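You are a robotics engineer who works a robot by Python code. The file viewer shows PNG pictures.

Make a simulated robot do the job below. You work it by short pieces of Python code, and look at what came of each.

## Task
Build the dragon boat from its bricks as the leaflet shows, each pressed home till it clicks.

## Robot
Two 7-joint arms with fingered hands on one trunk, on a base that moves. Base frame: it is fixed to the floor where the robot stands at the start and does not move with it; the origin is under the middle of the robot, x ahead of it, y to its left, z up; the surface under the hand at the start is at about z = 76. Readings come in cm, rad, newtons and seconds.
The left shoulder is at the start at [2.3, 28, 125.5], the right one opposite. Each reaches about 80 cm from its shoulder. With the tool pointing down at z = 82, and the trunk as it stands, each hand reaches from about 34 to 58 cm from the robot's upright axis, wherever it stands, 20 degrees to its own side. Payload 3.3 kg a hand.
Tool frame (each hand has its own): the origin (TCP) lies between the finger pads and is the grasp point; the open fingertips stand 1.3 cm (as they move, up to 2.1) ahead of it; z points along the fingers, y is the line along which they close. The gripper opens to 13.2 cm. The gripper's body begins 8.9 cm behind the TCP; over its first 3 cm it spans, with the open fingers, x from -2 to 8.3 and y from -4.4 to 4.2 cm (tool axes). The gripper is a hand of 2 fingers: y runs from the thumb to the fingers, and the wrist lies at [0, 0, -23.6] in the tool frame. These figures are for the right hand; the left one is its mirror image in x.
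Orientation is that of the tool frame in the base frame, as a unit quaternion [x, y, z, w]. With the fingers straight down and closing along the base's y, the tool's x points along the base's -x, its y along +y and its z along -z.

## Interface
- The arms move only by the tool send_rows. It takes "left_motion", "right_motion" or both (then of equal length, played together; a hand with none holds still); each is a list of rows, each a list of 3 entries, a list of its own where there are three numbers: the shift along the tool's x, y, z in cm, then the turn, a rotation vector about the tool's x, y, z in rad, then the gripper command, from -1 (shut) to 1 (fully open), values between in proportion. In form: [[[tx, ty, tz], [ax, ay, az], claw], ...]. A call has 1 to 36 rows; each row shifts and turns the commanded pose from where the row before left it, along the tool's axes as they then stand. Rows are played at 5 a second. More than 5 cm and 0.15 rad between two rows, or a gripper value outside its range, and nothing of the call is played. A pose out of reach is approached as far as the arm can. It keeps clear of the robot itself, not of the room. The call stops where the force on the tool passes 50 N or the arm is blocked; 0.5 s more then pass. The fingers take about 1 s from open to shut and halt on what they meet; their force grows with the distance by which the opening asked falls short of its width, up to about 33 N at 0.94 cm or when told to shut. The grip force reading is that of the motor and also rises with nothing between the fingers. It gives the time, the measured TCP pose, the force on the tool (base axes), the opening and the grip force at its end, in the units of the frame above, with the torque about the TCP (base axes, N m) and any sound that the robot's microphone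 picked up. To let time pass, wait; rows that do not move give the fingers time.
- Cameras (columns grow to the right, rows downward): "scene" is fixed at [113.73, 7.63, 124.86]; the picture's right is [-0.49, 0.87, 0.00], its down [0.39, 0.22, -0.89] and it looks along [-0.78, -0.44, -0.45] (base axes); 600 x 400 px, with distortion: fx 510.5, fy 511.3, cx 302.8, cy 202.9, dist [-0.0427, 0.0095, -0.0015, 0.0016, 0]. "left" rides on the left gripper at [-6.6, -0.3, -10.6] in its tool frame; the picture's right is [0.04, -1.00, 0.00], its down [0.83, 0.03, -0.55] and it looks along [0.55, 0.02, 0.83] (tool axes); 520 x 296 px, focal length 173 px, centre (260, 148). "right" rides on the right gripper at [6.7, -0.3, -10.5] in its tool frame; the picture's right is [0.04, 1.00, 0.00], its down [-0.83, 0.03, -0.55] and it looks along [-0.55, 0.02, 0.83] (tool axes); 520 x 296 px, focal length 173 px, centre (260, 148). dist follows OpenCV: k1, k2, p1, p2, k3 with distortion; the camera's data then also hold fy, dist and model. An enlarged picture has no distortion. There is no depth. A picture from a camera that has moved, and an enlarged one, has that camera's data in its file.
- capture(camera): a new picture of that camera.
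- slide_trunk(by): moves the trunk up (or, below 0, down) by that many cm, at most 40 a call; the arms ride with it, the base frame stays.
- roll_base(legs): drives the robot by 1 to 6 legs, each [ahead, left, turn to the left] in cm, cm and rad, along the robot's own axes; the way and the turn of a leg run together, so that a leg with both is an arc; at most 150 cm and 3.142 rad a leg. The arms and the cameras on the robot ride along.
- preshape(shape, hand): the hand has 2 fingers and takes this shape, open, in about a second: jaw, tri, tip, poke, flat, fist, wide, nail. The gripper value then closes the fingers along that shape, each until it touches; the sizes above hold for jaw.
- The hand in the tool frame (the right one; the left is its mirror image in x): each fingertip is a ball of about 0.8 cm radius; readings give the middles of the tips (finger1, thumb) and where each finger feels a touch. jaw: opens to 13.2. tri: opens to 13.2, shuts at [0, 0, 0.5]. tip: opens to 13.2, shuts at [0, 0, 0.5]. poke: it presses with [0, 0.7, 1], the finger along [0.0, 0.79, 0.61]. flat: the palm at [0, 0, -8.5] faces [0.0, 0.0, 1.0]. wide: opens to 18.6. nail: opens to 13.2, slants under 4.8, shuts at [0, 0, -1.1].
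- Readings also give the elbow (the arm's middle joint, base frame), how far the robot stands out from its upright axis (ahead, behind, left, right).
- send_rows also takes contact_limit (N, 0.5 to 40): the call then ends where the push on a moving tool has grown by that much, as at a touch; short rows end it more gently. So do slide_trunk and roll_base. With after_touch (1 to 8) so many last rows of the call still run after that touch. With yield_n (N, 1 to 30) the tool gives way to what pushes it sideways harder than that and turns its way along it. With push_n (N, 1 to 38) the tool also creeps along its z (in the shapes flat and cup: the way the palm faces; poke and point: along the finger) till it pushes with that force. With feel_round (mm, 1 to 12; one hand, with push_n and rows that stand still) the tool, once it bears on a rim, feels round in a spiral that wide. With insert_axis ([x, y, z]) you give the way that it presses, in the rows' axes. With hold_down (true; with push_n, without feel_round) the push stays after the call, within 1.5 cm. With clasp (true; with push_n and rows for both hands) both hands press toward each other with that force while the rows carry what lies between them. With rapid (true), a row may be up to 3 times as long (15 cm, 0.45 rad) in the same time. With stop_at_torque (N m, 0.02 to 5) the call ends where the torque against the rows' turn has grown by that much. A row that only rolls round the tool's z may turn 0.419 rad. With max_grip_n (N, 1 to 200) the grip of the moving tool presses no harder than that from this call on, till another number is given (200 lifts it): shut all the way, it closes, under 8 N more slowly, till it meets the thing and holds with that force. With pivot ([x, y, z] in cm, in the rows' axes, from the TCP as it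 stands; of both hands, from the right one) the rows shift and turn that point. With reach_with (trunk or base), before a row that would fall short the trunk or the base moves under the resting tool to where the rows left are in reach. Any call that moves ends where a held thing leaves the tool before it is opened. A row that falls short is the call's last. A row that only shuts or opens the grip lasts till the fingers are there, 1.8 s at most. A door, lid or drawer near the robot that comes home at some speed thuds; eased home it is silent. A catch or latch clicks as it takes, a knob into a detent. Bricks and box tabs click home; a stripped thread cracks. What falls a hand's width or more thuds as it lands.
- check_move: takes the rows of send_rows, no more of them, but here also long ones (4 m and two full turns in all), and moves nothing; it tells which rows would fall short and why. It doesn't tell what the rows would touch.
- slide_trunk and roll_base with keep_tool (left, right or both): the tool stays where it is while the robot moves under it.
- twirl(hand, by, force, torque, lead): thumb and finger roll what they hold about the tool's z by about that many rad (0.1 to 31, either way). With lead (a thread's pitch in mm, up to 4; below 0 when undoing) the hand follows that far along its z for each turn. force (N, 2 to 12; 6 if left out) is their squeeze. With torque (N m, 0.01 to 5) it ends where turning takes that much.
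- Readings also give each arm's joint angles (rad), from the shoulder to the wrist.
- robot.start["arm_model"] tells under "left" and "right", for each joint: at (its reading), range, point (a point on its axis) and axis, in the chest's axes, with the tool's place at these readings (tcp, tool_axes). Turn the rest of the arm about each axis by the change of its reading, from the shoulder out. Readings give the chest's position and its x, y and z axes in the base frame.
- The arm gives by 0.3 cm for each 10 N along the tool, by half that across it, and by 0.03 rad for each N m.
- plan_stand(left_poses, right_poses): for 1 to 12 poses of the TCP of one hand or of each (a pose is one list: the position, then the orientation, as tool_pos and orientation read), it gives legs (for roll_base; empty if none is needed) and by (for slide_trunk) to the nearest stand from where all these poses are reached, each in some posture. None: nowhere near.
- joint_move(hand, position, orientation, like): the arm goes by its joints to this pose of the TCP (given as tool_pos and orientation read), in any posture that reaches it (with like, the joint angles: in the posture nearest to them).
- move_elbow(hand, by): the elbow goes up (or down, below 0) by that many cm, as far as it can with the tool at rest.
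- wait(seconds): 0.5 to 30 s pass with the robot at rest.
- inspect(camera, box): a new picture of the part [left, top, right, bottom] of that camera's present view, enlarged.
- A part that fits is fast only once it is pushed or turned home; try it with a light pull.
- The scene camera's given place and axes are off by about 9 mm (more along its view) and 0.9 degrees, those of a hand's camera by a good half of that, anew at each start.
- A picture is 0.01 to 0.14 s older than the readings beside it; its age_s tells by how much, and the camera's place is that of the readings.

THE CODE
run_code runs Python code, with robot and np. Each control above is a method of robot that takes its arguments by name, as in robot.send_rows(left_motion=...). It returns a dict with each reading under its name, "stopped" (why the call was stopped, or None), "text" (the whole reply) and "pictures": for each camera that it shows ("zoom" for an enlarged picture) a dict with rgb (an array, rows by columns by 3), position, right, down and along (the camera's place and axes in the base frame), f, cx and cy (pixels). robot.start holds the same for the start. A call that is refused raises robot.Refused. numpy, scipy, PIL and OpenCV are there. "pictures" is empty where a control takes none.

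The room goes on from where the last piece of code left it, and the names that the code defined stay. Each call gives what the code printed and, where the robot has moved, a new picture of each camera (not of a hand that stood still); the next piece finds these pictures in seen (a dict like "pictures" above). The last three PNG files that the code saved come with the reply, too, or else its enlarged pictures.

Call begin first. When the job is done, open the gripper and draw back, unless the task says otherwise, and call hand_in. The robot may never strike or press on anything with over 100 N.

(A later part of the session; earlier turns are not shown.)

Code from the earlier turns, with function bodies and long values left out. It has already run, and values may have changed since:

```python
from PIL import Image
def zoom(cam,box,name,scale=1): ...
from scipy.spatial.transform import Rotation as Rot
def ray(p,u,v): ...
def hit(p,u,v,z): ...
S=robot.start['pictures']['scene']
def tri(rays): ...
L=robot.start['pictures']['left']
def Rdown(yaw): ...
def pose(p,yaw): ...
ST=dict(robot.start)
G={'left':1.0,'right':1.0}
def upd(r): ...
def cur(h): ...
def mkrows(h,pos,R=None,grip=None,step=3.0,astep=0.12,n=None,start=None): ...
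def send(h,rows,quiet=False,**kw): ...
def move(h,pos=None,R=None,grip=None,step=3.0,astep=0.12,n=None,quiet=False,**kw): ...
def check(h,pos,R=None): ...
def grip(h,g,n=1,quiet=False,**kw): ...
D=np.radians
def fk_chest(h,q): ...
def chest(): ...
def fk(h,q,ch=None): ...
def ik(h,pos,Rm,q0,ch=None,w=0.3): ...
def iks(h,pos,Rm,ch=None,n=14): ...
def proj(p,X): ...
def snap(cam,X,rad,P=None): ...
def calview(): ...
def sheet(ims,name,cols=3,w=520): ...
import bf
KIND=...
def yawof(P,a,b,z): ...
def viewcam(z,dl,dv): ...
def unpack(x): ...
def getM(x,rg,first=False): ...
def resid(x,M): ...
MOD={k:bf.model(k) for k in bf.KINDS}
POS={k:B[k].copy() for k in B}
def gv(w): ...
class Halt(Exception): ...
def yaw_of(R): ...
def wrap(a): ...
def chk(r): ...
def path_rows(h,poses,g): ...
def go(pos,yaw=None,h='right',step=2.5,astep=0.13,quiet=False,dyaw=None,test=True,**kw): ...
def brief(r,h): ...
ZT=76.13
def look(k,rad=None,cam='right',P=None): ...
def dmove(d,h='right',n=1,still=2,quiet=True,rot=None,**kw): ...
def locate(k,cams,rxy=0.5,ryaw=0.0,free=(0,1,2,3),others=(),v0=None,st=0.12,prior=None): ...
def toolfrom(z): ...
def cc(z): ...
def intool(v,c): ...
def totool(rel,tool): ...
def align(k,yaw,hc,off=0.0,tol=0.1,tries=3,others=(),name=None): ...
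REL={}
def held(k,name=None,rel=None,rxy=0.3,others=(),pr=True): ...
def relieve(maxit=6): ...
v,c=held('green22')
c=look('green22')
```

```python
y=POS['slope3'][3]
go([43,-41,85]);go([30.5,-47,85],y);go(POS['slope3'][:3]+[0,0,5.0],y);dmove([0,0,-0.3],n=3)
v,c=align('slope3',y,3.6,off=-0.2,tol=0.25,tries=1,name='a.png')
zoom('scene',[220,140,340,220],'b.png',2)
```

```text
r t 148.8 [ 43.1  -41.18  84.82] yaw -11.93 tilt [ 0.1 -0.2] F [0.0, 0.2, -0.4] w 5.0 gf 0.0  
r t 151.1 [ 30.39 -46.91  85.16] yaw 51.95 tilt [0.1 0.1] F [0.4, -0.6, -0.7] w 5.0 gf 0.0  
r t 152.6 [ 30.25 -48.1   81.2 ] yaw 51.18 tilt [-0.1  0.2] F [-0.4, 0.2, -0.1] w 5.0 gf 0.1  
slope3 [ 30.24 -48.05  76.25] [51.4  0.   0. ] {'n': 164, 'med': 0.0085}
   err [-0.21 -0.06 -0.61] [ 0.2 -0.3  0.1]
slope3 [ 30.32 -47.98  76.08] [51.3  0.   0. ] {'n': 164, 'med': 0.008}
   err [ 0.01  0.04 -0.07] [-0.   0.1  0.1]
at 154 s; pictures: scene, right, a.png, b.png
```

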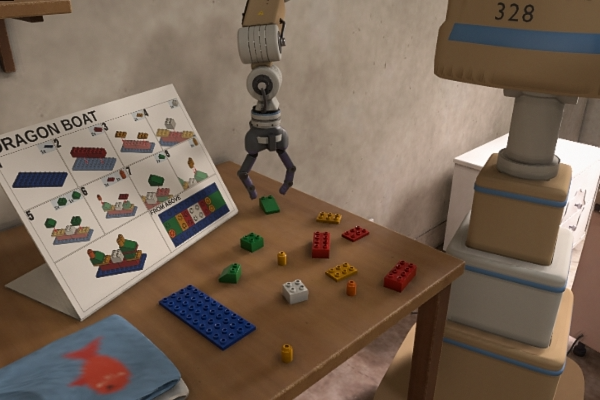

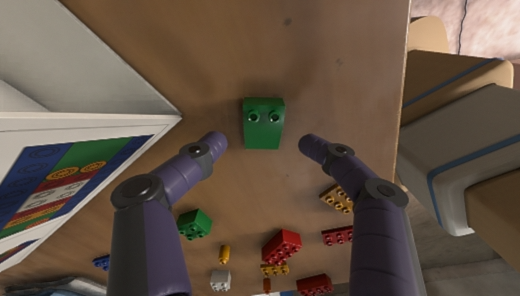

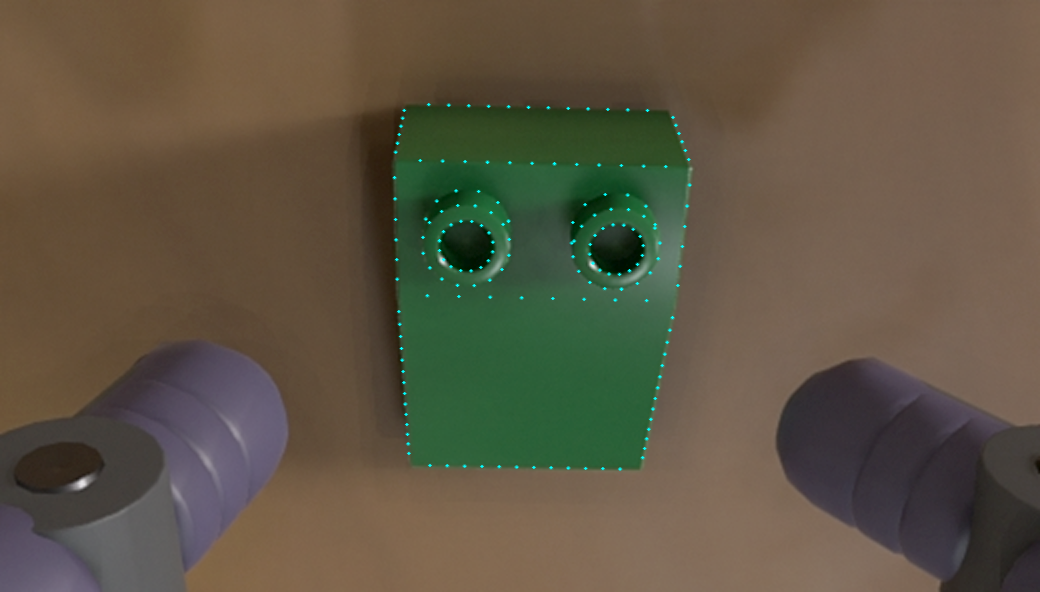

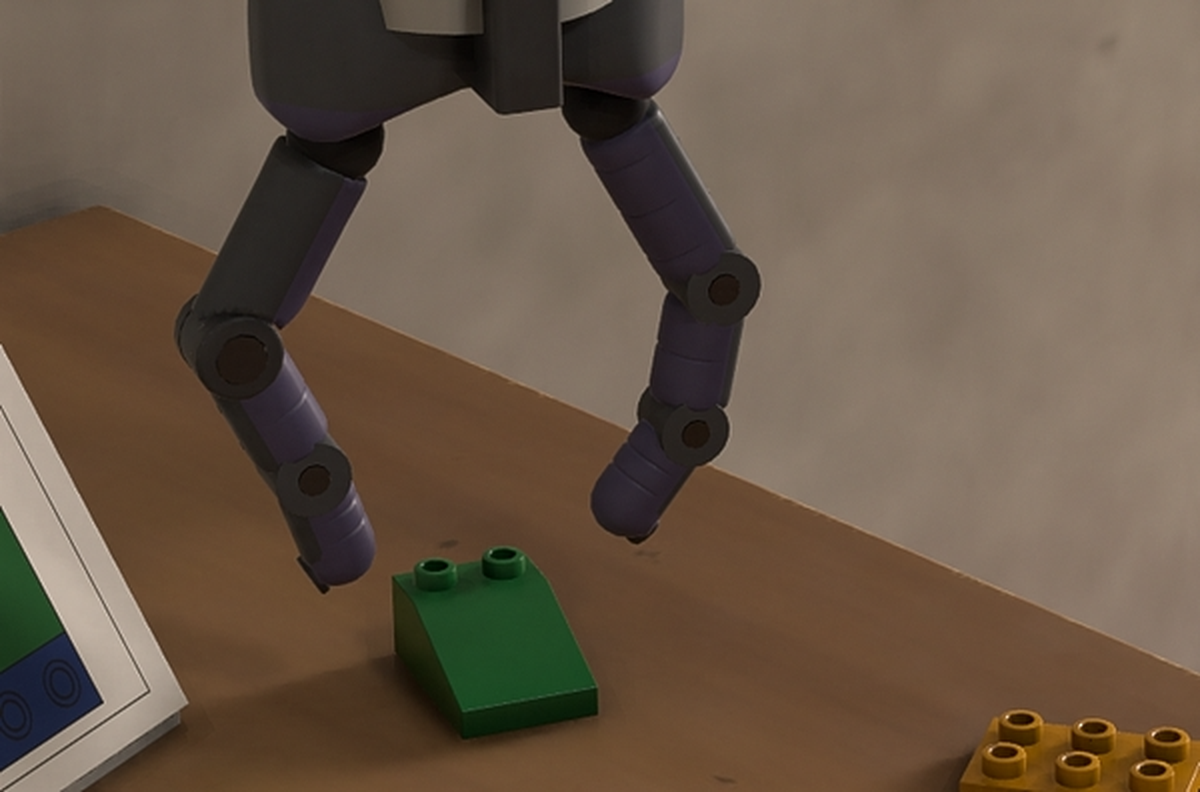

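```python
POS['slope3'][:2]=v[:2];POS['slope3'][3]=v[3];y=v[3]
v,c=align('slope3',y,1.12,off=-0.3,tol=0.12)
REL['slope3']=intool(v,c)
r=grip('right',gv(3.6))
r=grip('right',-1,max_grip_n=6);r=grip('right',-1,2)
held('slope3')
r=grip('right',-1,4,max_grip_n=20)
held('slope3')
r=dmove([0,0,4],n=4,quiet=False)
held('slope3','a.png')
```

```text
slope3 [ 30.32 -47.98  76.08] [51.3  0.   0. ] {'n': 165, 'med': 0.0085}
   err [-0.06 -0.04 -2.55] [-0.   0.1  0.1]
slope3 [ 30.17 -47.93  76.19] [51.4  0.   0. ] {'n': 162, 'med': 0.0091}
   err [ 0.17 -0.16  0.05] [-0.1  0.   0. ]
slope3 [ 30.15 -48.    76.12] [51.5  0.   0. ] {'n': 163, 'med': 0.0083}
   err [-0.13 -0.04  0.03] [-0.2  0.   0.1]
slope3 [ 30.24 -48.12  76.13] [51.5  0.   0. ] {'n': 163, 'med': 0.0089}
   err [-0.    0.13 -0.03] [ 0.3 -0.1 -0.2]
r t 158.3 [ 29.96 -48.23  77.8 ] yaw 51.59 tilt [-0.2  0.1] F [-0.6, 0.1, 0.2] w 3.44 gf 0.0  {'right_mean force': [0.19, -0.21, 0.2]}
  tips [[-0.03, 2.47, 0.56], [-0.02, -2.58, 0.44]]
r t 159.3 [ 29.95 -48.24  77.79] yaw 51.59 tilt [-0.2  0.1] F [-0.6, 0.5, 0.0] w 2.58 gf 5.9  {'right_mean force': [0.04, -0.07, -0.15], 'right_touch': [[-0.03, 1.61, 0.58], [0.01, -1.46, 0.53]]}
  tips [[0.03, 2.26, 0.55], [-0.02, -2.16, 0.5]]
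r t 159.8 [ 29.95 -48.24  77.79] yaw 51.59 tilt [-0.2  0.1] F [0.0, 0.3, -0.2] w 2.58 gf 5.9  {'right_mean force': [-0.66, 0.19, -0.06], 'right_touch': [[-0.09, 1.58, 0.6], [0.07, -1.52, 0.52]]}
  tips [[0.03, 2.26, 0.55], [-0.02, -2.16, 0.5]]
slope3 held [ 30.22 -47.88  76.18] [51.5  0.1 -0.6] in tool [-0.35  0.04  1.62] [-0.2 -0.3 -0.7] {'n': 152, 'med': 0.0059}
r t 160.7 [ 29.95 -48.24  77.79] yaw 51.59 tilt [-0.2  0.1] F [0.5, -0.1, -0.4] w 2.59 gf 20.1  {'right_mean force': [-0.17, -0.03, -0.12], 'right_touch': [[0.0, 1.71, 0.51], [-0.04, -1.51, 0.32]]}
  tips [[0.0, 2.23, 0.49], [0.03, -2.01, 0.44]]
slope3 held [ 30.2  -47.85  76.24] [51.5  0.  -0.7] in tool [-0.35  0.08  1.56] [-0.2 -0.4 -0.7] {'n': 153, 'med': 0.0081}
r t 162.0 [ 30.1  -48.3   81.73] yaw 51.59 tilt [-0.2  0.1] F [0.2, 0.7, -0.2] w 2.59 gf 20.2  {'right_mean force': [-0.08, -0.41, 0.02], 'right_touch': [[0.06, 1.68, 0.53], [-0.03, -1.47, 0.39]]}
slope3 held [ 30.24 -48.11  80.2 ] [51.5  0.2 -0.7] in tool [-0.37  0.08  1.59] [-0.1 -0.4 -0.8] {'n': 150, 'med': 0.0069}
at 162 s; pictures: scene, right, a.png
```

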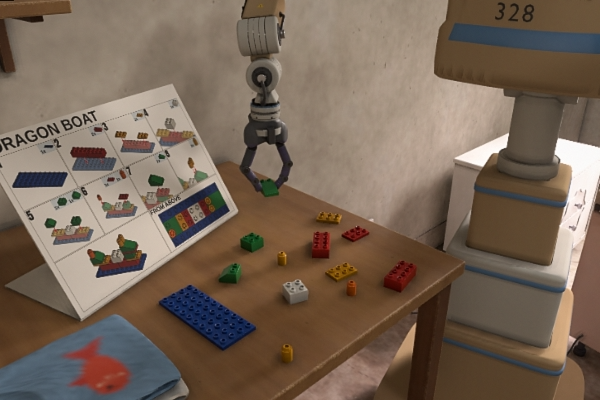

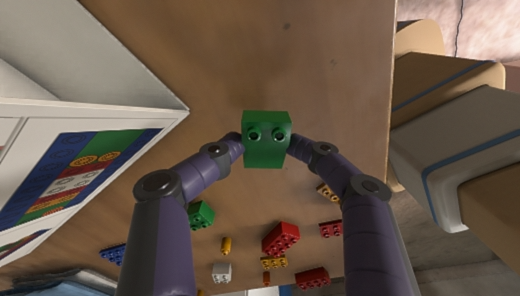

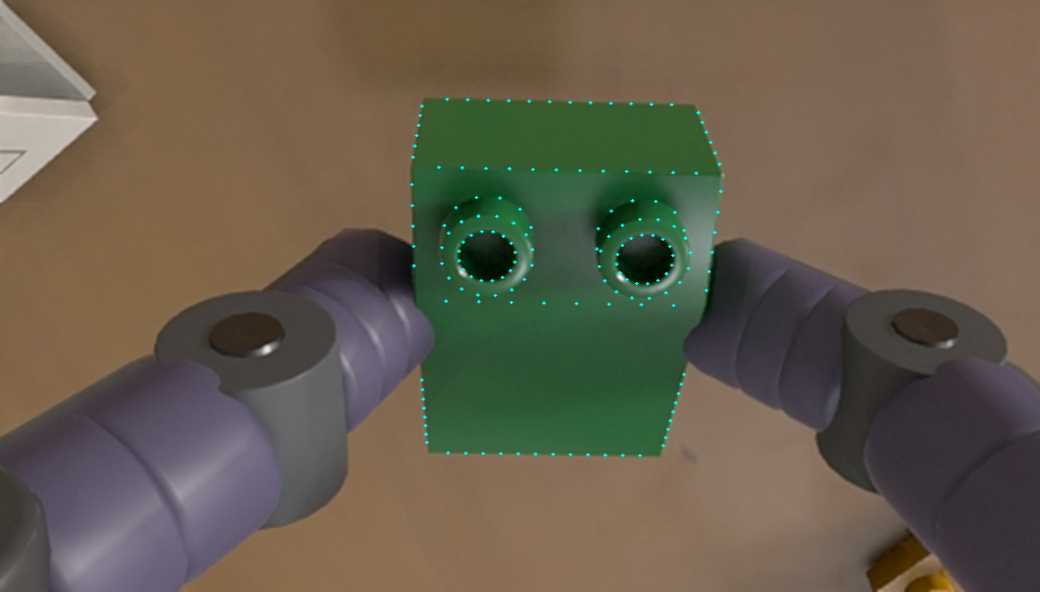

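```python
go([32,-42,85]);go([36.5,-41,83],D(-98));dmove([0,0,-1],n=4)
v,c=held('slope3');print(ST['right_joint angles'])
dmove([36.5-v[0],-41.3-v[1],-(v[2]-ZT-0.5)],n=8)
v,c=held('slope3')
r=dmove([0,0,-1.2],n=12,still=0,contact_limit=2.5,quiet=False)
relieve()
v,c=held('slope3')
r=grip('right',gv(3.6));r=grip('right',gv(5.0))
dmove([0,0,4],n=4)
c=look('slope3');POS['slope3']=locate('slope3',[c],v0=np.r_[v[:2],ZT,v[3],0,0]);POS['slope3'][2]=ZT
Image.fromarray(bf.overlay(c,[(MOD['s3'],POS['slope3'])])).save('a.png')
```

```text
r t 163.1 [ 31.67 -41.95  84.97] yaw 51.59 tilt [-0.3  0.1] F [-0.3, -0.5, -0.3] w 2.59 gf 19.7  {'right_touch': [[-0.04, 1.72, 0.54], [-0.05, -1.47, 0.4]]}
r t 167.7 [ 36.65 -40.98  83.06] yaw -97.87 tilt [ 0.2 -0. ] F [0.7, 0.5, 0.1] w 2.59 gf 19.7  {'right_touch': [[-0.04, 1.6, 0.54], [-0.08, -1.45, 0.45]]}
slope3 held [ 36.95 -41.42  80.4 ] [-97.7  -0.7  -0.2] in tool [-0.39  0.1   1.61] [-0.1  0.2 -0.9] {'n': 150, 'med': 0.009}
[1.312, 0.96, -1.723, 1.543, -1.187, -0.145, 2.272]
slope3 held [ 36.45 -41.11  76.96] [-97.6  -0.7  -0.3] in tool [-0.38  0.1   1.6 ] [ 0.1  0.3 -0.9] {'n': 145, 'med': 0.0075}
r t 173.6 [ 36.24 -40.99  77.73] yaw -97.70 tilt [ 0.3 -0.2] F [0.6, 0.5, 0.6] w 2.61 gf 20.0 STOP stopped in row 10 (right hand): the force on the tool changed by as much as was asked; the commanded pose now lies on the row's line, as far along as the tool got {'right_touch': [[0.07, 1.68, 0.43], [-0.04, -1.47, 0.37]], 'stopped in row 10 (right hand)': "the force on the tool changed by as much as was asked; the commanded pose now lies on the row's line, as far along as the tool got"}
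  relieved, Fz 1.37
slope3 held [ 36.43 -41.38  76.12] [-97.4  -0.5  -0.5] in tool [-0.37  0.1   1.57] [ 0.2  0.5 -0.6] {'n': 142, 'med': 0.0074}
r t 175.2 [ 36.23 -40.98  77.57] yaw -97.54 tilt [ 0.2 -0.1] F [0.1, -0.5, -0.4] w 3.58 gf 0.2  {'right_mean force': [-0.37, -0.09, 0.95]}
  tips [[-0.01, 2.59, 0.5], [0.02, -2.59, 0.45]]
r t 175.8 [ 36.23 -40.99  77.58] yaw -97.70 tilt [ 0.2 -0.1] F [-0.1, 0.2, 0.1] w 4.94 gf 0.1  {'right_mean force': [-0.06, 0.33, -0.05]}
  tips [[-0.01, 3.3, 0.51], [0.03, -3.3, 0.48]]
slope3 [ 36.37 -41.42  76.15] [-97.2   0.    0. ] {'n': 167, 'med': 0.0118}
at 177 s; pictures: scene, right, a.png
```

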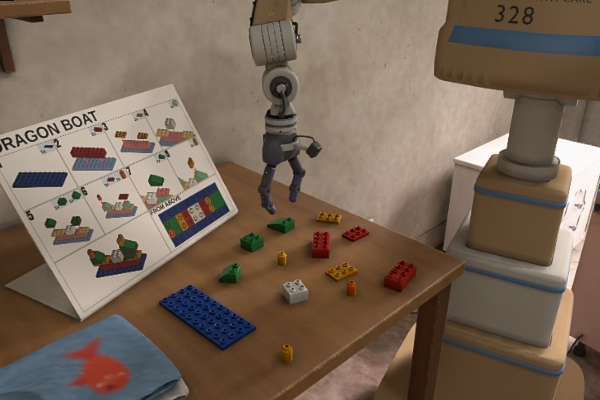

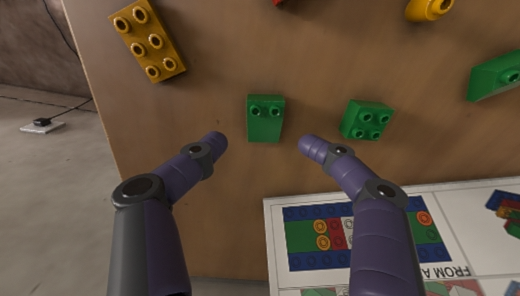

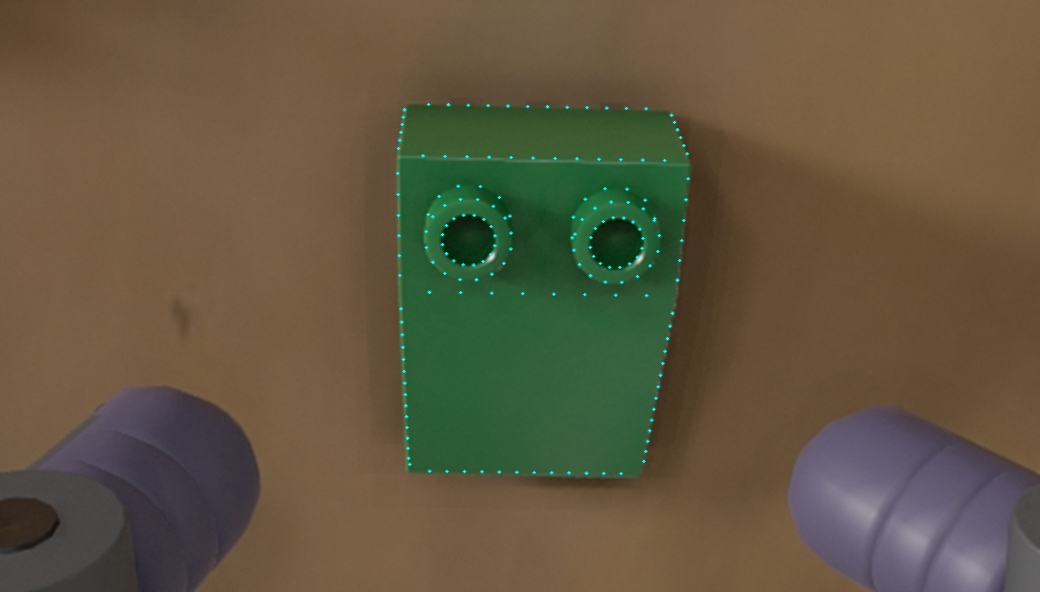

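```python
print('caster',hit(S,574,328,0).round(0),hit(S,580,352,0).round(0))
for n,(u,v,z) in dict(cartbot1=(150+285/1040*390,20+325/592*222,8),cartbot2=(150+410/1040*390,20+360/592*222,8),carttop1=(88,189,70),carttop2=(232,218,70),chair=(85,226,0),chair2=(20,180,0)).items():
    print(n,hit(L,u,v,z).round(0))
C0=np.array([30.7,-4.9,0]);ang=D(-17.3);e_=np.array([np.cos(ang),np.sin(ang),0]);m_=np.array([-np.sin(ang),np.cos(ang),0])
qs=np.array([1.3,0.96,-1.75,1.55,-1.15,-0.14,2.0])
for eb,mb,hd in ((24,30,30),(21,31,22)):
  for dz in (0,-8):
    b=C0+eb*e_+mb*m_;A=Rot.from_euler('z',ang-D(hd)).as_matrix();ch=(b+A@[0.9,0,125.4+dz],A@chest()[1])
    print('stand',eb,mb,hd,dz,b.round(1))
    for n,pos in dict(plA=[68,-28,78],plB=[65,-42,78],plBh=[65,-42,90],yelA=[28.3,-34.3,77.5],redpl=[32,-26.6,77.5],redplh=[32,-26.6,86],red2=[42,-13.5,78],yelB=[45.4,-23,78],yelBh=[45.4,-23,86],orange=[50,-19.5,78],orangeh=[50,-19.5,86],slope3=[36,-41,78],yr2=[67,-21,78]).items():
        q,e,m=ik('right',np.array(pos,float),Rdown(D(-100)),qs,ch)
        print('  ',n,q.round(1),round(e,1),round(m,2))
Image.fromarray(L['rgb']).resize((1300,740),Image.LANCZOS).save('a.png')
```

```text
caster [-63.  23.   0.] [-50.  26.   0.]
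cartbot1 [-33.   2.   8.]
cartbot2 [-47. -34.   8.]
carttop1 [-15.  69.  70.]
carttop2 [-36.  13.  70.]
chair [-147.  213.    0.]
chair2 [-72. 229.   0.]
stand 24 30 30 0 [62.5 16.6  0. ]
   plA [ 1.3  0.6 -1.9  1.6 -1.1 -0.2  1.9] 0.0 0.34
   plB [ 1.3  0.6 -1.9  0.9 -1.1  0.1  1.3] 0.0 0.39
   plBh [ 1.5  0.7 -1.6  1.2 -1.5 -0.   1.4] 0.0 0.01
   yelA [ 0.9  1.6 -1.9  1.6 -0.6 -0.   0.9] 0.0 0.7
   redpl [ 0.4  1.7 -1.5  2.  -0.5 -0.3  1.1] 0.0 0.53
   redplh [ 0.8  1.9 -1.6  2.2 -0.8 -0.2  1.1] 0.0 0.3
   red2 [ 0.6  1.4 -1.8  2.4 -0.7 -0.9  1.5] 0.0 0.12
   yelB [ 0.9  1.3 -1.7  2.2 -0.9 -0.6  1.6] 0.0 0.33
   yelBh [ 1.2  1.4 -1.7  2.4 -1.3 -0.4  1.9] 0.0 0.07
   orange [ 1.   1.1 -1.8  2.2 -1.1 -0.7  1.9] 0.0 0.27
   orangeh [ 1.8  1.  -2.6  2.5 -0.9 -0.5  2.2] 0.1 0.0
   slope3 [ 1.1  1.4 -1.8  1.4 -0.9  0.   1. ] 0.0 0.6
   yr2 [ 1.2  0.5 -1.8  1.8 -1.2 -0.4  2.1] 0.0 0.26
stand 24 30 30 -8 [62.5 16.6  0. ]
   plA [ 1.5  0.6 -1.9  1.8 -1.2 -0.1  2.1] 0.0 0.24
   plB [ 1.4  0.7 -1.7  1.2 -1.3 -0.   1.4] 0.0 0.16
   plBh [ 2.   0.7 -2.2  1.4 -1.3  0.3  1.6] 0.0 0.19
   yelA [ 0.7  1.8 -1.4  1.8 -0.8  0.   0.9] 0.0 0.65
   redpl [ 0.5  1.9 -1.4  2.2 -0.6 -0.2  1.1] 0.0 0.31
   redplh [ 0.6  2.1 -1.2  2.4 -0.9  0.   1.2] 0.0 0.16
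   red2 [ 1.6  1.5 -2.6  2.5 -0.8 -0.7  1.7] 4.2 0.0
   yelB [ 1.2  1.4 -1.7  2.4 -1.3 -0.4  1.9] 0.0 0.07
   yelBh [ 2.4  1.4 -2.6  2.5 -1.4 -0.   1.9] 2.3 0.0
   orange [ 1.8  1.  -2.6  2.5 -0.9 -0.5  2.2] 0.1 0.0
   orangeh [ 2.2  1.  -2.6  2.5 -1.  -0.1  2.2] 4.0 0.0
   slope3 [ 1.3  1.5 -1.6  1.6 -1.2 -0.   1. ] 0.0 0.28
   yr2 [ 1.6  0.5 -2.   2.  -1.2 -0.2  2.4] 0.0 0.27
stand 21 31 22 0 [60.  18.5  0. ]
   plA [ 1.2  0.7 -1.8  1.6 -1.1 -0.3  1.9] 0.0 0.32
   plB [ 1.3  0.7 -1.9  1.  -1.   0.1  1.4] 0.0 0.44
   plBh [ 1.5  0.9 -1.6  1.3 -1.5 -0.   1.4] 0.0 0.01
   yelA [ 0.4  1.7 -1.6  1.7 -0.4  0.   1. ] 0.0 0.84
   redpl [ 0.7  1.7 -1.9  2.  -0.3 -0.3  1.1] 0.0 0.52
   redplh [ 0.9  2.  -1.8  2.2 -0.7 -0.2  1.1] 0.0 0.29
   red2 [ 0.6  1.4 -1.9  2.4 -0.5 -0.9  1.5] 0.0 0.11
   yelB [ 0.6  1.4 -1.4  2.2 -0.9 -0.6  1.6] 0.0 0.31
   yelBh [ 0.1  1.6 -0.7  2.5 -1.2 -0.4  1.9] 0.0 0.05
   orange [ 0.9  1.2 -1.7  2.3 -1.  -0.7  1.9] 0.0 0.25
   orangeh [ 1.8  1.1 -2.6  2.5 -1.  -0.5  2.2] 0.5 0.0
   slope3 [ 1.   1.5 -1.8  1.5 -0.8  0.1  1. ] 0.0 0.7
   yr2 [ 1.2  0.7 -1.8  1.8 -1.2 -0.4  2.2] 0.0 0.31
stand 21 31 22 -8 [60.  18.5  0. ]
   plA [ 1.6  0.8 -2.   1.8 -1.2 -0.1  2.1] 0.0 0.28
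   plB [ 1.4  0.9 -1.7  1.2 -1.3 -0.   1.4] 0.0 0.15
   plBh [ 2.   0.8 -2.2  1.4 -1.3  0.3  1.6] 0.0 0.13
   yelA [ 0.7  2.  -1.6  1.9 -0.6  0.1  1. ] 0.0 0.62
   redpl [ 0.9  2.  -1.8  2.2 -0.7 -0.2  1.1] 0.0 0.3
   redplh [ 0.7  2.3 -1.4  2.4 -0.8 -0.   1.2] 0.0 0.15
   red2 [-1.2  2.  -0.3  2.5 -0.  -0.7  1.5] 4.2 0.0
   yelB [ 0.1  1.6 -0.7  2.5 -1.2 -0.4  1.9] 0.0 0.05
   yelBh [-0.6  2.6 -0.6  2.5 -0.  -0.1  1.8] 2.3 0.0
   orange [ 1.8  1.1 -2.6  2.5 -1.  -0.5  2.2] 0.5 0.0
   orangeh [ 2.3  1.2 -2.6  2.5 -1.2 -0.1  2.2] 4.6 0.0
   slope3 [ 1.   1.7 -1.5  1.6 -1.1  0.   1. ] 0.0 0.4
   yr2 [ 1.6  0.7 -2.   2.1 -1.2 -0.2  2.4] 0.0 0.25
at 177 s; pictures: a.png
```

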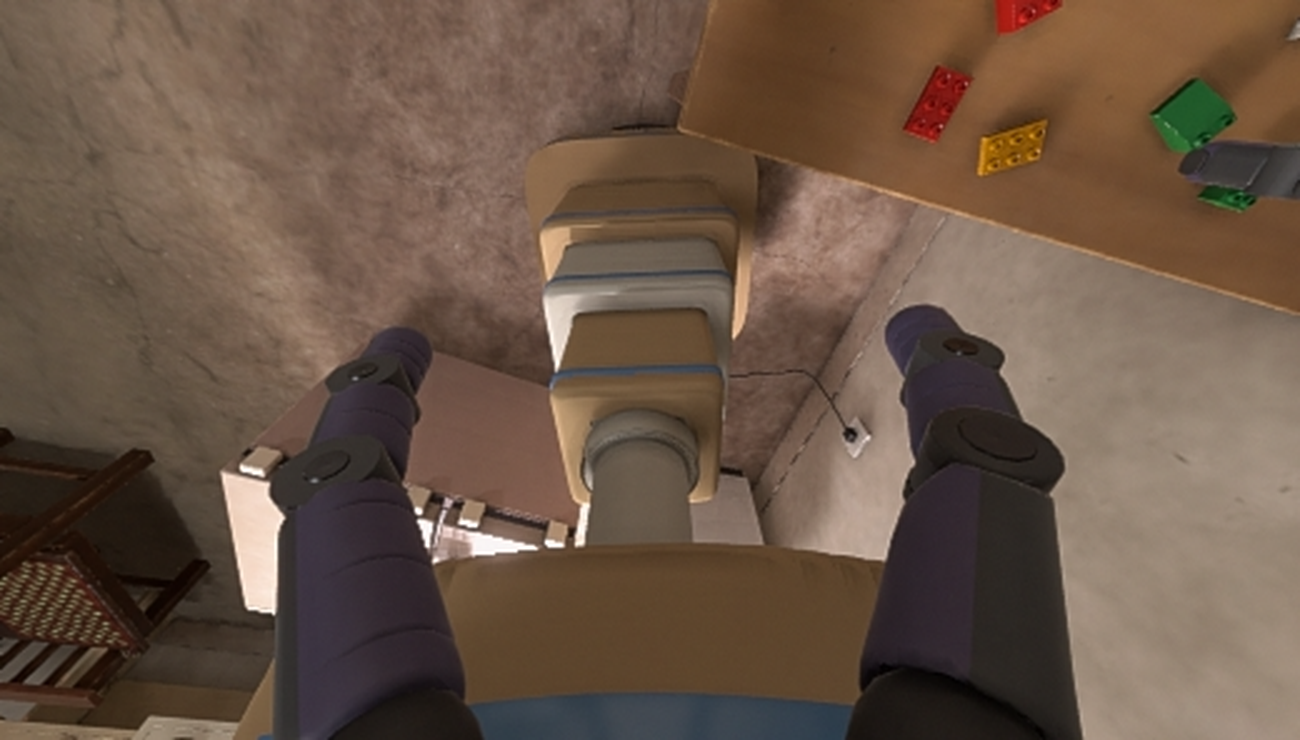

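```python
print([hit(L,u/2.5,v/2.5,8).round(0) for u,v in((430,352),(550,385),(375,335))])
POS['red2']=np.array([42,-13.6,ZT,D(-20),0,0])
go([38,-34,86]);go([41,-15,85],D(-20));dmove([0,0,-0.3],n=3)
c=look('red2',5)
POS['red2']=locate('red2',[c],rxy=1.2,ryaw=0.28,st=0.2)
Image.fromarray(bf.overlay(c,[(MOD['b24'],POS['red2'])])).save('a.png')
```

```text
[array([-30.,  66.,   8.]), array([-43.,  32.,   8.]), array([-23.,  80.,   8.])]
r t 178.6 [ 37.77 -34.16  85.84] yaw -97.54 tilt [0.1 0.1] F [0.1, 0.2, 0.3] w 4.99 gf 0.0  
r t 181.9 [ 41.23 -15.08  84.97] yaw -20.28 tilt [-0.4 -0.2] F [0.0, 0.3, 0.4] w 4.99 gf 0.0  
red2 [ 42.75 -13.6   76.22] [-4.6  0.   0. ] {'n': 397, 'med': 0.0106}
at 183 s; pictures: scene, right, a.png
```

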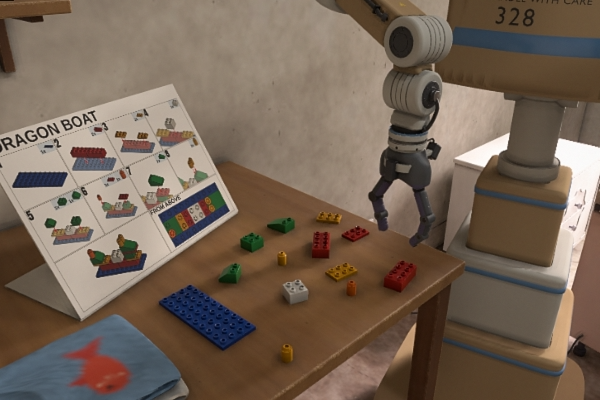

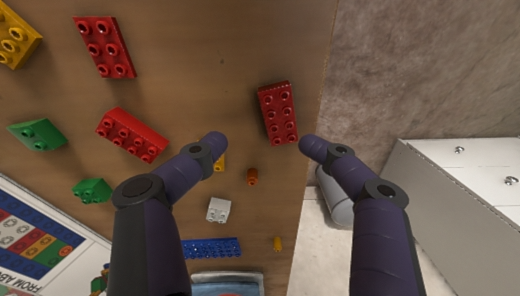

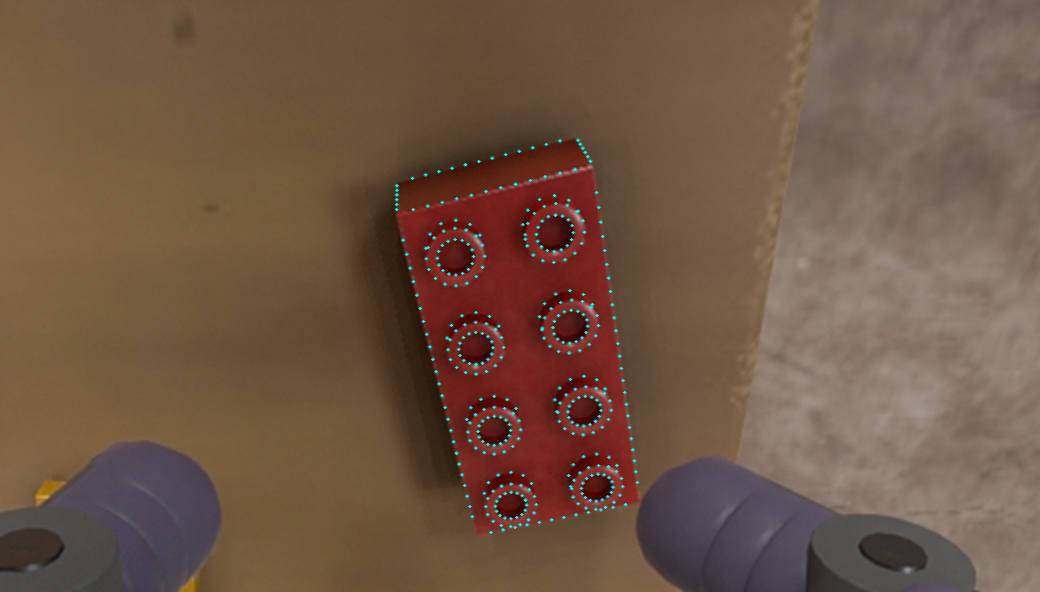

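```python
def pick(k,yaw,hc,off=0.0,wopen=5.0,wpre=3.6,tol=0.1,force=200,level=8,lift=4,name='a.png',others=()):
    POS[k][2]=ZT;POS[k][4:]=0
    if abs(ST['right_width']-wopen)>0.3: grip('right',gv(wopen),quiet=True)
    G['right']=gv(wopen)
    tgt=POS[k][:3]+bf.Rp(POS[k])@[off,0,0]
    go(tgt+[0,0,5.0],yaw,quiet=True);dmove([0,0,-0.4],n=4)
    v,c=align(k,yaw,3.6,off=off,tol=0.25,tries=1,others=others)
    if KIND[k]!='rnd': yaw+=wrap(v[3]-POS[k][3]);POS[k][3]=v[3]
    POS[k][:2]=v[:2]
    v,c=align(k,yaw,hc,off=off,tol=tol,tries=4,others=others)
    REL[k]=intool(v,c)
    grip('right',gv(wpre),quiet=True)
    grip('right',-1,quiet=True,max_grip_n=6);grip('right',-1,2,quiet=True)
    held(k)
    r=grip('right',-1,4,max_grip_n=force)
    held(k)
    if level:
        r=send('right',[[[0,0,0],[0,0,0],-1]]*5,push_n=level);relieve();held(k)
    if lift: chk(dmove([0,0,lift],n=int(np.ceil(lift/0.8)),quiet=False))
    return held(k,name)
v,c=pick('red2',POS['red2'][3],1.5)
```

```text
red2 [ 42.7  -13.54  76.12] [-4.7  0.   0. ] {'n': 401, 'med': 0.0099}
   err [ 0.07  0.13 -0.54] [-0.1  0.1  0. ]
red2 [ 42.73 -13.46  76.07] [-4.7  0.   0. ] {'n': 397, 'med': 0.0088}
   err [-0.   -0.07 -0.02] [-0.2 -0.   0. ]
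red2 [ 42.72 -13.46  76.07] [-4.7  0.   0. ] {'n': 400, 'med': 0.0096}
   err [-0.   -0.07 -2.12] [-0.2 -0.   0. ]
red2 [ 42.76 -13.53  76.16] [-4.8  0.   0. ] {'n': 395, 'med': 0.0085}
   err [0.03 0.05 0.05] [-0.1  0.  -0. ]
red2 held [ 42.76 -13.59  76.16] [-4.8 -0.3 -0.1] in tool [-0.03  0.01  1.95] [-0.1 -0.4 -0.1] {'n': 384, 'med': 0.0085}
r t 190.9 [ 42.78 -13.5   78.04] yaw -4.81 tilt [ 0.2 -0. ] F [0.7, -0.7, 0.2] w 2.72 gf 33.2  {'right_mean force': [0.1, 0.19, -0.04], 'right_touch': [[-0.04, 1.69, 0.4], [0.01, -1.38, 0.41]]}
  tips [[-0.02, 2.19, 0.54], [0.03, -1.91, 0.39]]
red2 held [ 42.77 -13.5   76.26] [-4.8 -1.4  0. ] in tool [-0.03  0.09  1.85] [-0.1 -1.6 -0. ] {'n': 377, 'med': 0.0078}
r t 192.1 [ 42.82 -13.51  77.81] yaw -4.70 tilt [0.1 0.5] F [-0.6, -0.4, 8.7] w 2.72 gf 33.5  {'right_mean force': [-0.36, -0.45, 5.71], 'right_touch': [[-0.04, 1.71, 0.39], [0.03, -1.38, 0.37]]}
  relieved, Fz 1.95
red2 held [ 42.81 -13.43  76.1 ] [-4.7 -0.9  0. ] in tool [-0.04  0.1   1.83] [-0.1 -0.8 -0.5] {'n': 382, 'med': 0.008}
r t 196.7 [ 42.65 -13.52  81.99] yaw -4.82 tilt [-0.2  0.4] F [0.3, 0.2, -0.9] w 2.73 gf 33.2  {'right_mean force': [-0.14, 0.02, 0.44], 'right_touch': [[0.01, 1.68, 0.51], [0.02, -1.36, 0.42]]}
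red2 held [ 42.62 -13.35  80.16] [-4.8 -1.2  0.3] in tool [-0.04  0.1   1.85] [-0.1 -1.1 -0.2] {'n': 378, 'med': 0.0084}
at 197 s; pictures: scene, right, a.png
```

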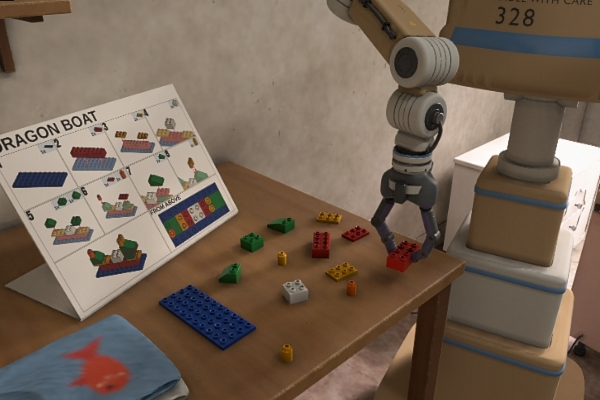

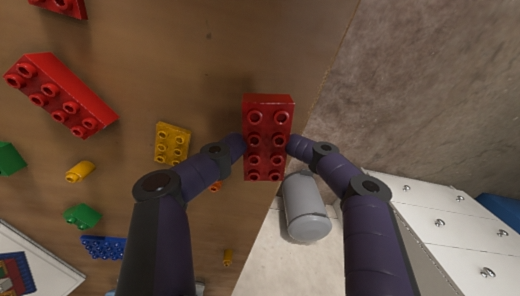

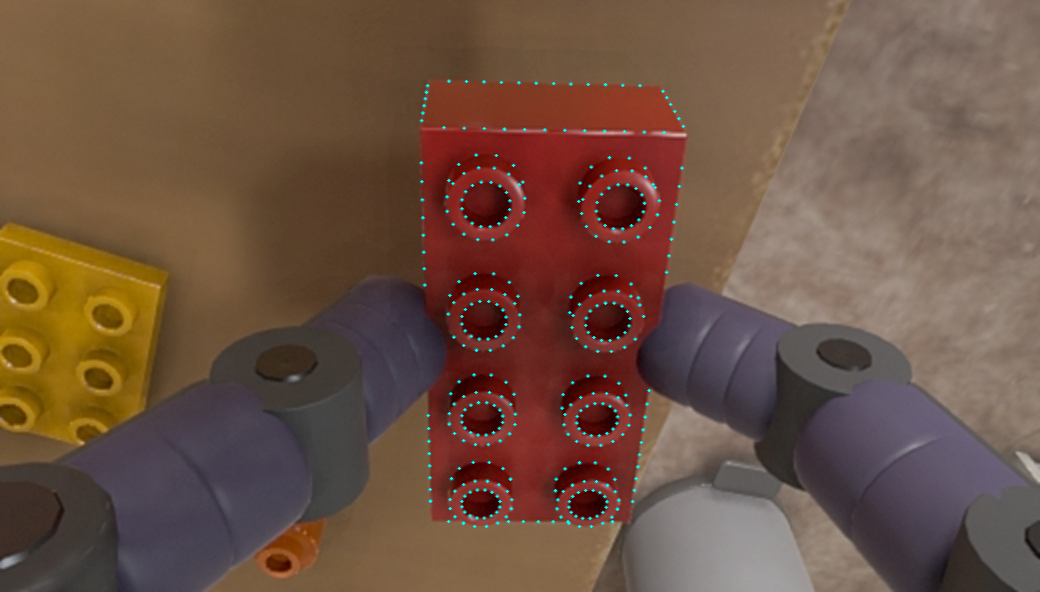

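```python
go([40,-18,88]);go([36,-30,90],D(-50));print(ST['right_joint angles'])
G['left']=-1
for pos in ([14,45,105],[16,48,100],[18,48,108]):
    check('left',pos,Rdown(D(220)))
```

```text
r t 197.9 [ 39.99 -17.95  87.95] yaw -4.70 tilt [ 0.2 -0.1] F [0.6, 0.2, -0.1] w 2.73 gf 32.5  {'right_touch': [[0.01, 1.7, 0.54], [0.01, -1.37, 0.4]]}
r t 200.4 [ 35.88 -30.05  89.99] yaw -49.80 tilt [-0.4 -0.1] F [-0.2, 0.3, 0.0] w 2.73 gf 33.7  {'right_touch': [[-0.04, 1.62, 0.38], [-0.05, -1.4, 0.38]]}
[1.745, 0.738, -2.011, 1.92, -1.225, -0.005, 2.025]
left hand would fall short: row 4, 5, 6 (row 4: joint 1, 3, 4 at its end (1 is at the shoulder); short by 2.5 cm and 0.035 rad; the last pose is in reach with the trunk moved by -10.0 cm; with reach_with the robot looks for a place from which the rows are in reach)
left fingertips at the last pose, as now bent (base frame): [[14.2, 44.6, 104.5], [13.7, 45.3, 104.7]]
left hand would fall short: row 5, 6, 7 (row 5: joint 3, 4, 5 at its end (1 is at the shoulder); short by 1.2 cm and 0.017 rad; another posture of the arm reaches the last pose; with reach_with the robot looks for a place from which the rows are in reach)
left fingertips at the last pose, as now bent (base frame): [[16.2, 47.6, 99.5], [15.6, 48.3, 99.7]]
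left hand would fall short: row 4, 5, 6 (row 4: joint 1, 3, 5 at its end (1 is at the shoulder); short by 0.4 cm and 0.0 rad; another posture of the arm reaches the last pose; with reach_with the robot looks for a place from which the rows are in reach)
left fingertips at the last pose, as now bent (base frame): [[18.2, 47.6, 107.5], [17.7, 48.3, 107.7]]
at 200 s; pictures: scene, right
```

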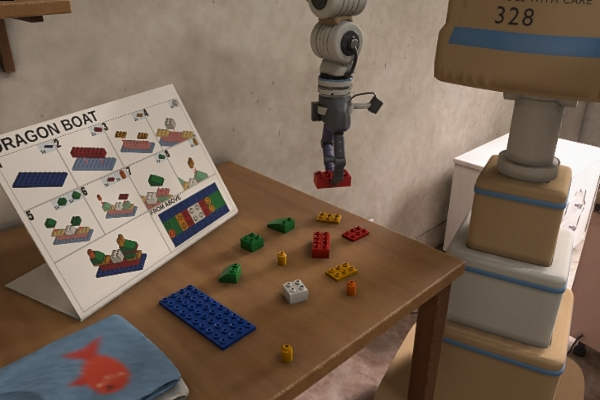

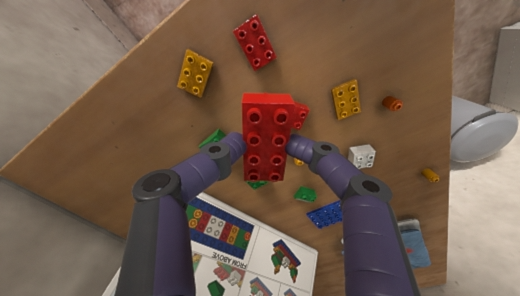

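```python
for pos in ([22,43,108],[24,42,108],[26,40,108]):
    r=check('left',pos,Rdown(D(195)))
    if 'every row' in r['text']:
        chk(move('left',pos,Rdown(D(195))));break
print(ST['stands out'],ST['left_elbow'])
r=upd(robot.roll_base(legs=[[0,26,0],[14,9,0]]));print(r['text'])
```

```text
left hand would fall short: row 5 (row 5: joint 1, 3, 5 at its end (1 is at the shoulder); short by 3.0 cm and 0.0 rad; another posture of the arm reaches the last pose; with reach_with the robot looks for a place from which the rows are in reach)
left fingertips at the last pose, as now bent (base frame): [[22.1, 42.5, 107.5], [21.8, 43.4, 107.7]]
left hand would fall short: row 5 (row 5: joint 1, 3, 5 at its end (1 is at the shoulder); short by 1.0 cm and 0.0 rad; another posture of the arm reaches the last pose; with reach_with the robot looks for a place from which the rows are in reach)
left fingertips at the last pose, as now bent (base frame): [[24.1, 41.5, 107.5], [23.8, 42.4, 107.7]]
every row is in reach
left fingertips at the last pose, as now bent (base frame): [[26.1, 39.5, 107.5], [25.9, 40.4, 107.7]]
l t 202.3 [ 25.93  40.04 107.75] yaw -165.18 tilt [-0.2 -0.3] F [0.2, -0.2, -0.7] w 0.01 gf 32.9  
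[41.2, 28.0, 60.8, 52.6] [9.45, 53.31, 137.72]
time_s: 205.8
left_tool_pos: [39.86, 74.84, 107.89]
left_orientation: [0.992, 0.129, 0.0, -0.001]
left_ft_force: [0.2, 0.0, -0.6]
left_wrist_torque: [-0.02, 0.0, 0.0]
left_width: 0.01
left_grip_force: 32.9
left_shape: jaw
left_fingertips: [[-0.05, 0.4, 0.54], [0.02, -0.48, 0.31]]
left_joint angles: [2.768, 1.115, -2.403, 2.327, -1.484, 0.508, 1.288]
left_elbow: [23.51, 88.12, 137.96]
right_tool_pos: [49.93, 4.94, 89.97]
right_orientation: [0.421, 0.907, -0.003, 0.001]
right_ft_force: [0.5, 0.5, -0.4]
right_wrist_torque: [0.0, -0.02, -0.02]
right_width: 2.73
right_grip_force: 33.2
right_shape: jaw
right_fingertips: [[0.04, 2.12, 0.52], [0.03, -1.91, 0.39]]
right_touch: [[-0.05, 1.77, 0.41], [0.01, -1.49, 0.43]]
right_joint angles: [1.742, 0.737, -2.011, 1.913, -1.222, -0.005, 2.021]
right_elbow: [39.22, -10.88, 127.82]
trunk travel left (down, up): [-53.4, 22.7]
robot x, y, heading: [13.74, 34.85, 0.006]
stands out: [41.3, 31.0, 60.6, 52.7]
chest position: [14.58, 34.91, 125.1]
chest axes: [[0.9999, 0.0014, -0.0166], [-0.0014, 1.0, -0.0007], [0.0166, 0.0007, 0.9999]]
at 206 s; pictures: scene, right, left
```

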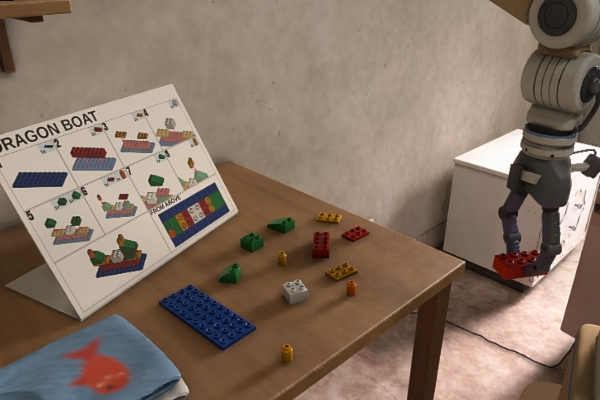

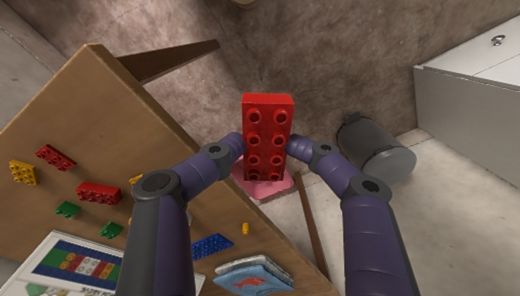

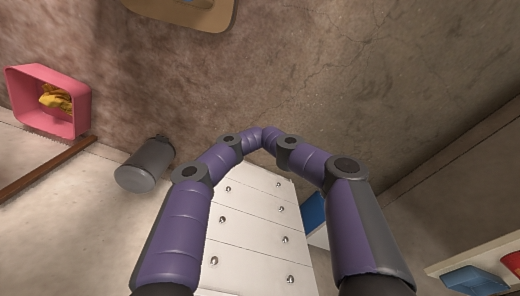

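```python
L2=seen['left']
Lp=dict(position=None)
# earlier left view: rebuild from known pose
Rl=Rot.from_quat([0.992,0.129,0.001,0.003]);A0=np.array([L['right'],L['down'],L['along']]);R0=Rot.from_quat(robot.start['left_orientation'])
A1=(Rl*R0.inv()).apply(A0);Lp=dict(position=np.array([34.98,24.68,111.96])+(Rl*R0.inv()).apply(L['position']-np.array(robot.start['left_tool_pos'])),right=A1[0],down=A1[1],along=A1[2],f=172.7,cx=260,cy=148)
print('basket rim corner',tri([ray(Lp,435/2.5,268/2.5),ray(L2,91,85)]))
print('basket rim corner2',tri([ray(Lp,161,152),ray(L2,76,140)]))
print('cab top',tri([ray(Lp,712/2.5,708/2.5),ray(L2,197,289)]))
print('bin',hit(L2,158,140,0),'leg2',hit(L2,95,137,0),'leg1',hit(cc(dict(seen['right'],cam='right')),217,43,0))
Image.fromarray(L2['rgb']).resize((1300,740),Image.LANCZOS).save('a.png')
```

```text
basket rim corner (array([ 85.16658237, -28.29781836,   2.01256555]), [0.48, 0.48])
basket rim corner2 (array([115.35575748, -31.70792651,  20.55463381]), [1.24, 1.24])
cab top (array([147.3031128 ,  65.14971459,  82.62512614]), [1.83, 1.83])
bin [1.20341895e+02 9.16102152e+00 1.42108547e-14] leg2 [128.22949422 -39.12895276   0.        ] leg1 [33.37776696 -7.80698959  0.        ]
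at 206 s; pictures: a.png
```

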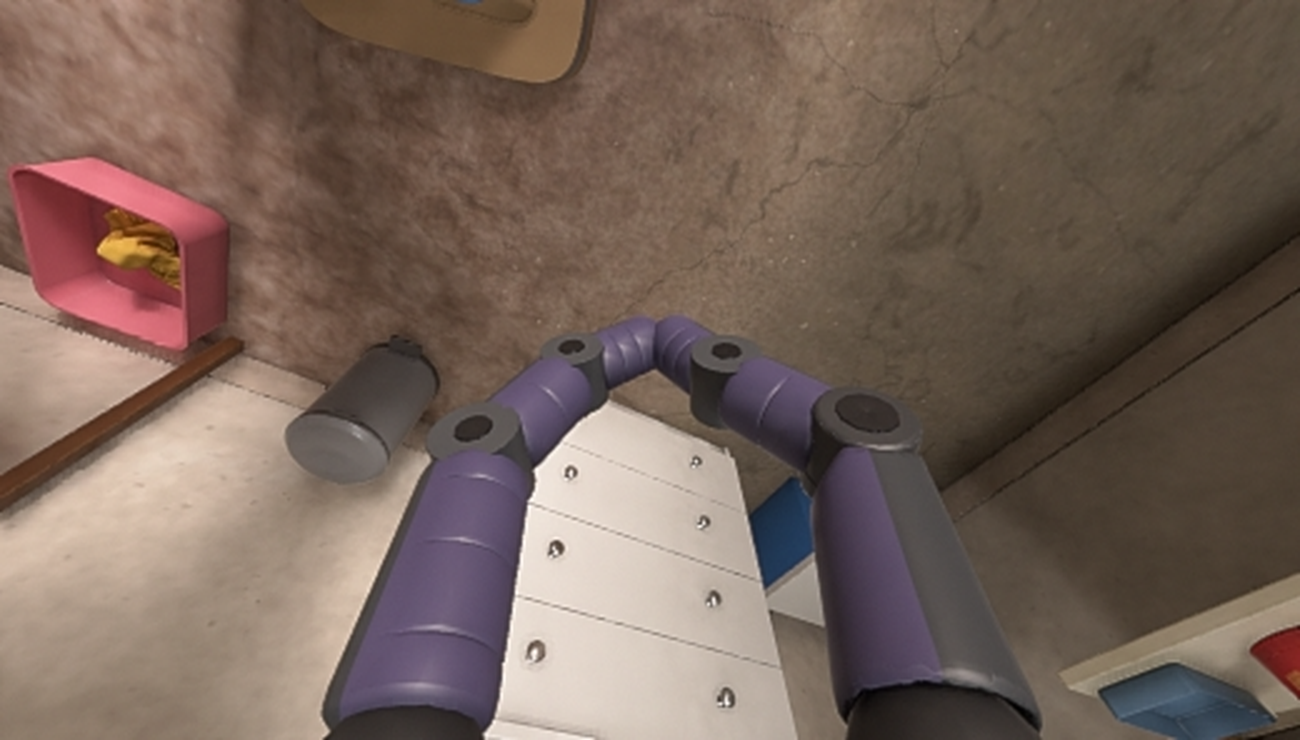

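```python
def leg_to(x,y,hd=None):
    X,Y,H=ST['robot x, y, heading'];d=Rot.from_euler('z',-H).apply([x-X,y-Y,0])
    return [float(d[0]),float(d[1]),0.0]
r=upd(robot.roll_base(legs=[leg_to(54,34)]));print(r['robot x, y, heading'],r['stopped'])
if not r['stopped']:
    r=upd(robot.roll_base(legs=[[0,0,float(D(-47)-ST['robot x, y, heading'][2])]]));print(r['robot x, y, heading'],r['stopped'])
if not r['stopped']:
    r=upd(robot.roll_base(legs=[leg_to(64.5,17.5)],contact_limit=8));print(r['text'])
```

```text
[54.51, 34.17, 0.014] None
[54.7, 33.77, -0.828] None
time_s: 216.1
left_tool_pos: [111.84, 25.12, 107.92]
left_orientation: [0.959, -0.283, 0.0, 0.0]
left_ft_force: [0.4, 0.1, 0.2]
left_wrist_torque: [0.04, -0.02, 0.03]
left_width: 0.01
left_grip_force: 32.4
left_shape: jaw
left_fingertips: [[-0.05, 0.4, 0.54], [0.02, -0.48, 0.31]]
left_joint angles: [2.77, 1.117, -2.402, 2.33, -1.485, 0.51, 1.29]
left_elbow: [110.84, 46.33, 137.69]
right_tool_pos: [66.76, -29.22, 89.91]
right_orientation: [0.752, 0.659, -0.001, 0.0]
right_ft_force: [0.5, -0.1, 0.5]
right_wrist_torque: [-0.01, -0.01, 0.0]
right_width: 2.73
right_grip_force: 33.2
right_shape: jaw
right_fingertips: [[0.04, 2.12, 0.52], [0.03, -1.91, 0.39]]
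right_touch: [[-0.01, 1.66, 0.41], [0.0, -1.5, 0.33]]
right_joint angles: [1.742, 0.738, -2.009, 1.916, -1.222, -0.007, 2.023]
right_elbow: [48.05, -31.91, 127.86]
trunk travel left (down, up): [-53.4, 22.7]
robot x, y, heading: [64.58, 17.35, -0.833]
stands out: [41.3, 31.0, 60.6, 52.7]
chest position: [65.17, 17.12, 125.14]
chest axes: [[0.6723, -0.7401, -0.0168], [0.7402, 0.6724, -0.0003], [0.0115, -0.0123, 0.9999]]
at 216 s; pictures: scene, right, left
```

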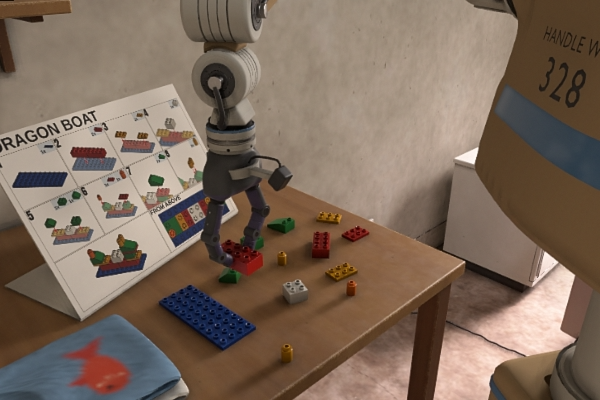

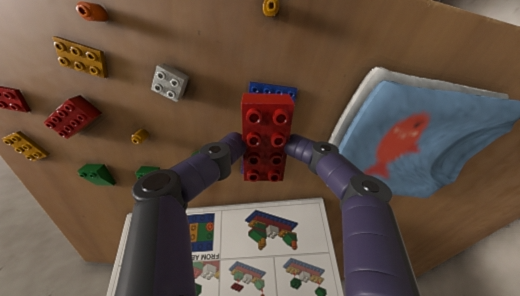

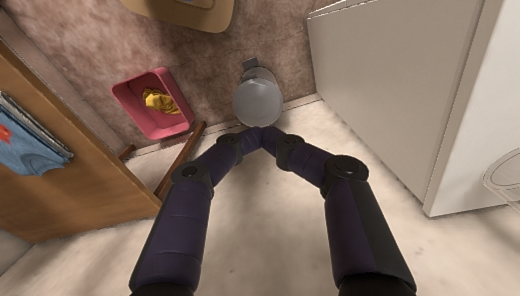

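```python
go([62,-40,88],D(-100));dmove([0,0,-0.3],n=3);print(ST['right_joint angles'])
P=cc(dict(robot.capture(camera='right')['pictures']['right'],cam='right'))
Image.fromarray(P['rgb']).resize((1560,888),Image.LANCZOS).save('a.png')
held('red2')
```

```text
r t 217.4 [ 61.91 -40.04  87.97] yaw -99.82 tilt [-0.2 -0.1] F [0.5, 0.0, 0.5] w 2.73 gf 33.4  {'right_touch': [[0.04, 1.7, 0.43], [-0.05, -1.38, 0.42]]}
[1.693, 0.859, -2.07, 1.511, -1.152, 0.089, 1.566]
red2 held [ 61.92 -40.02  85.88] [-99.9  -0.1   0.4] in tool [-0.04  0.09  1.84] [-0.1 -0.7  0.1] {'n': 368, 'med': 0.0086}
at 219 s; pictures: scene, right, a.png
```

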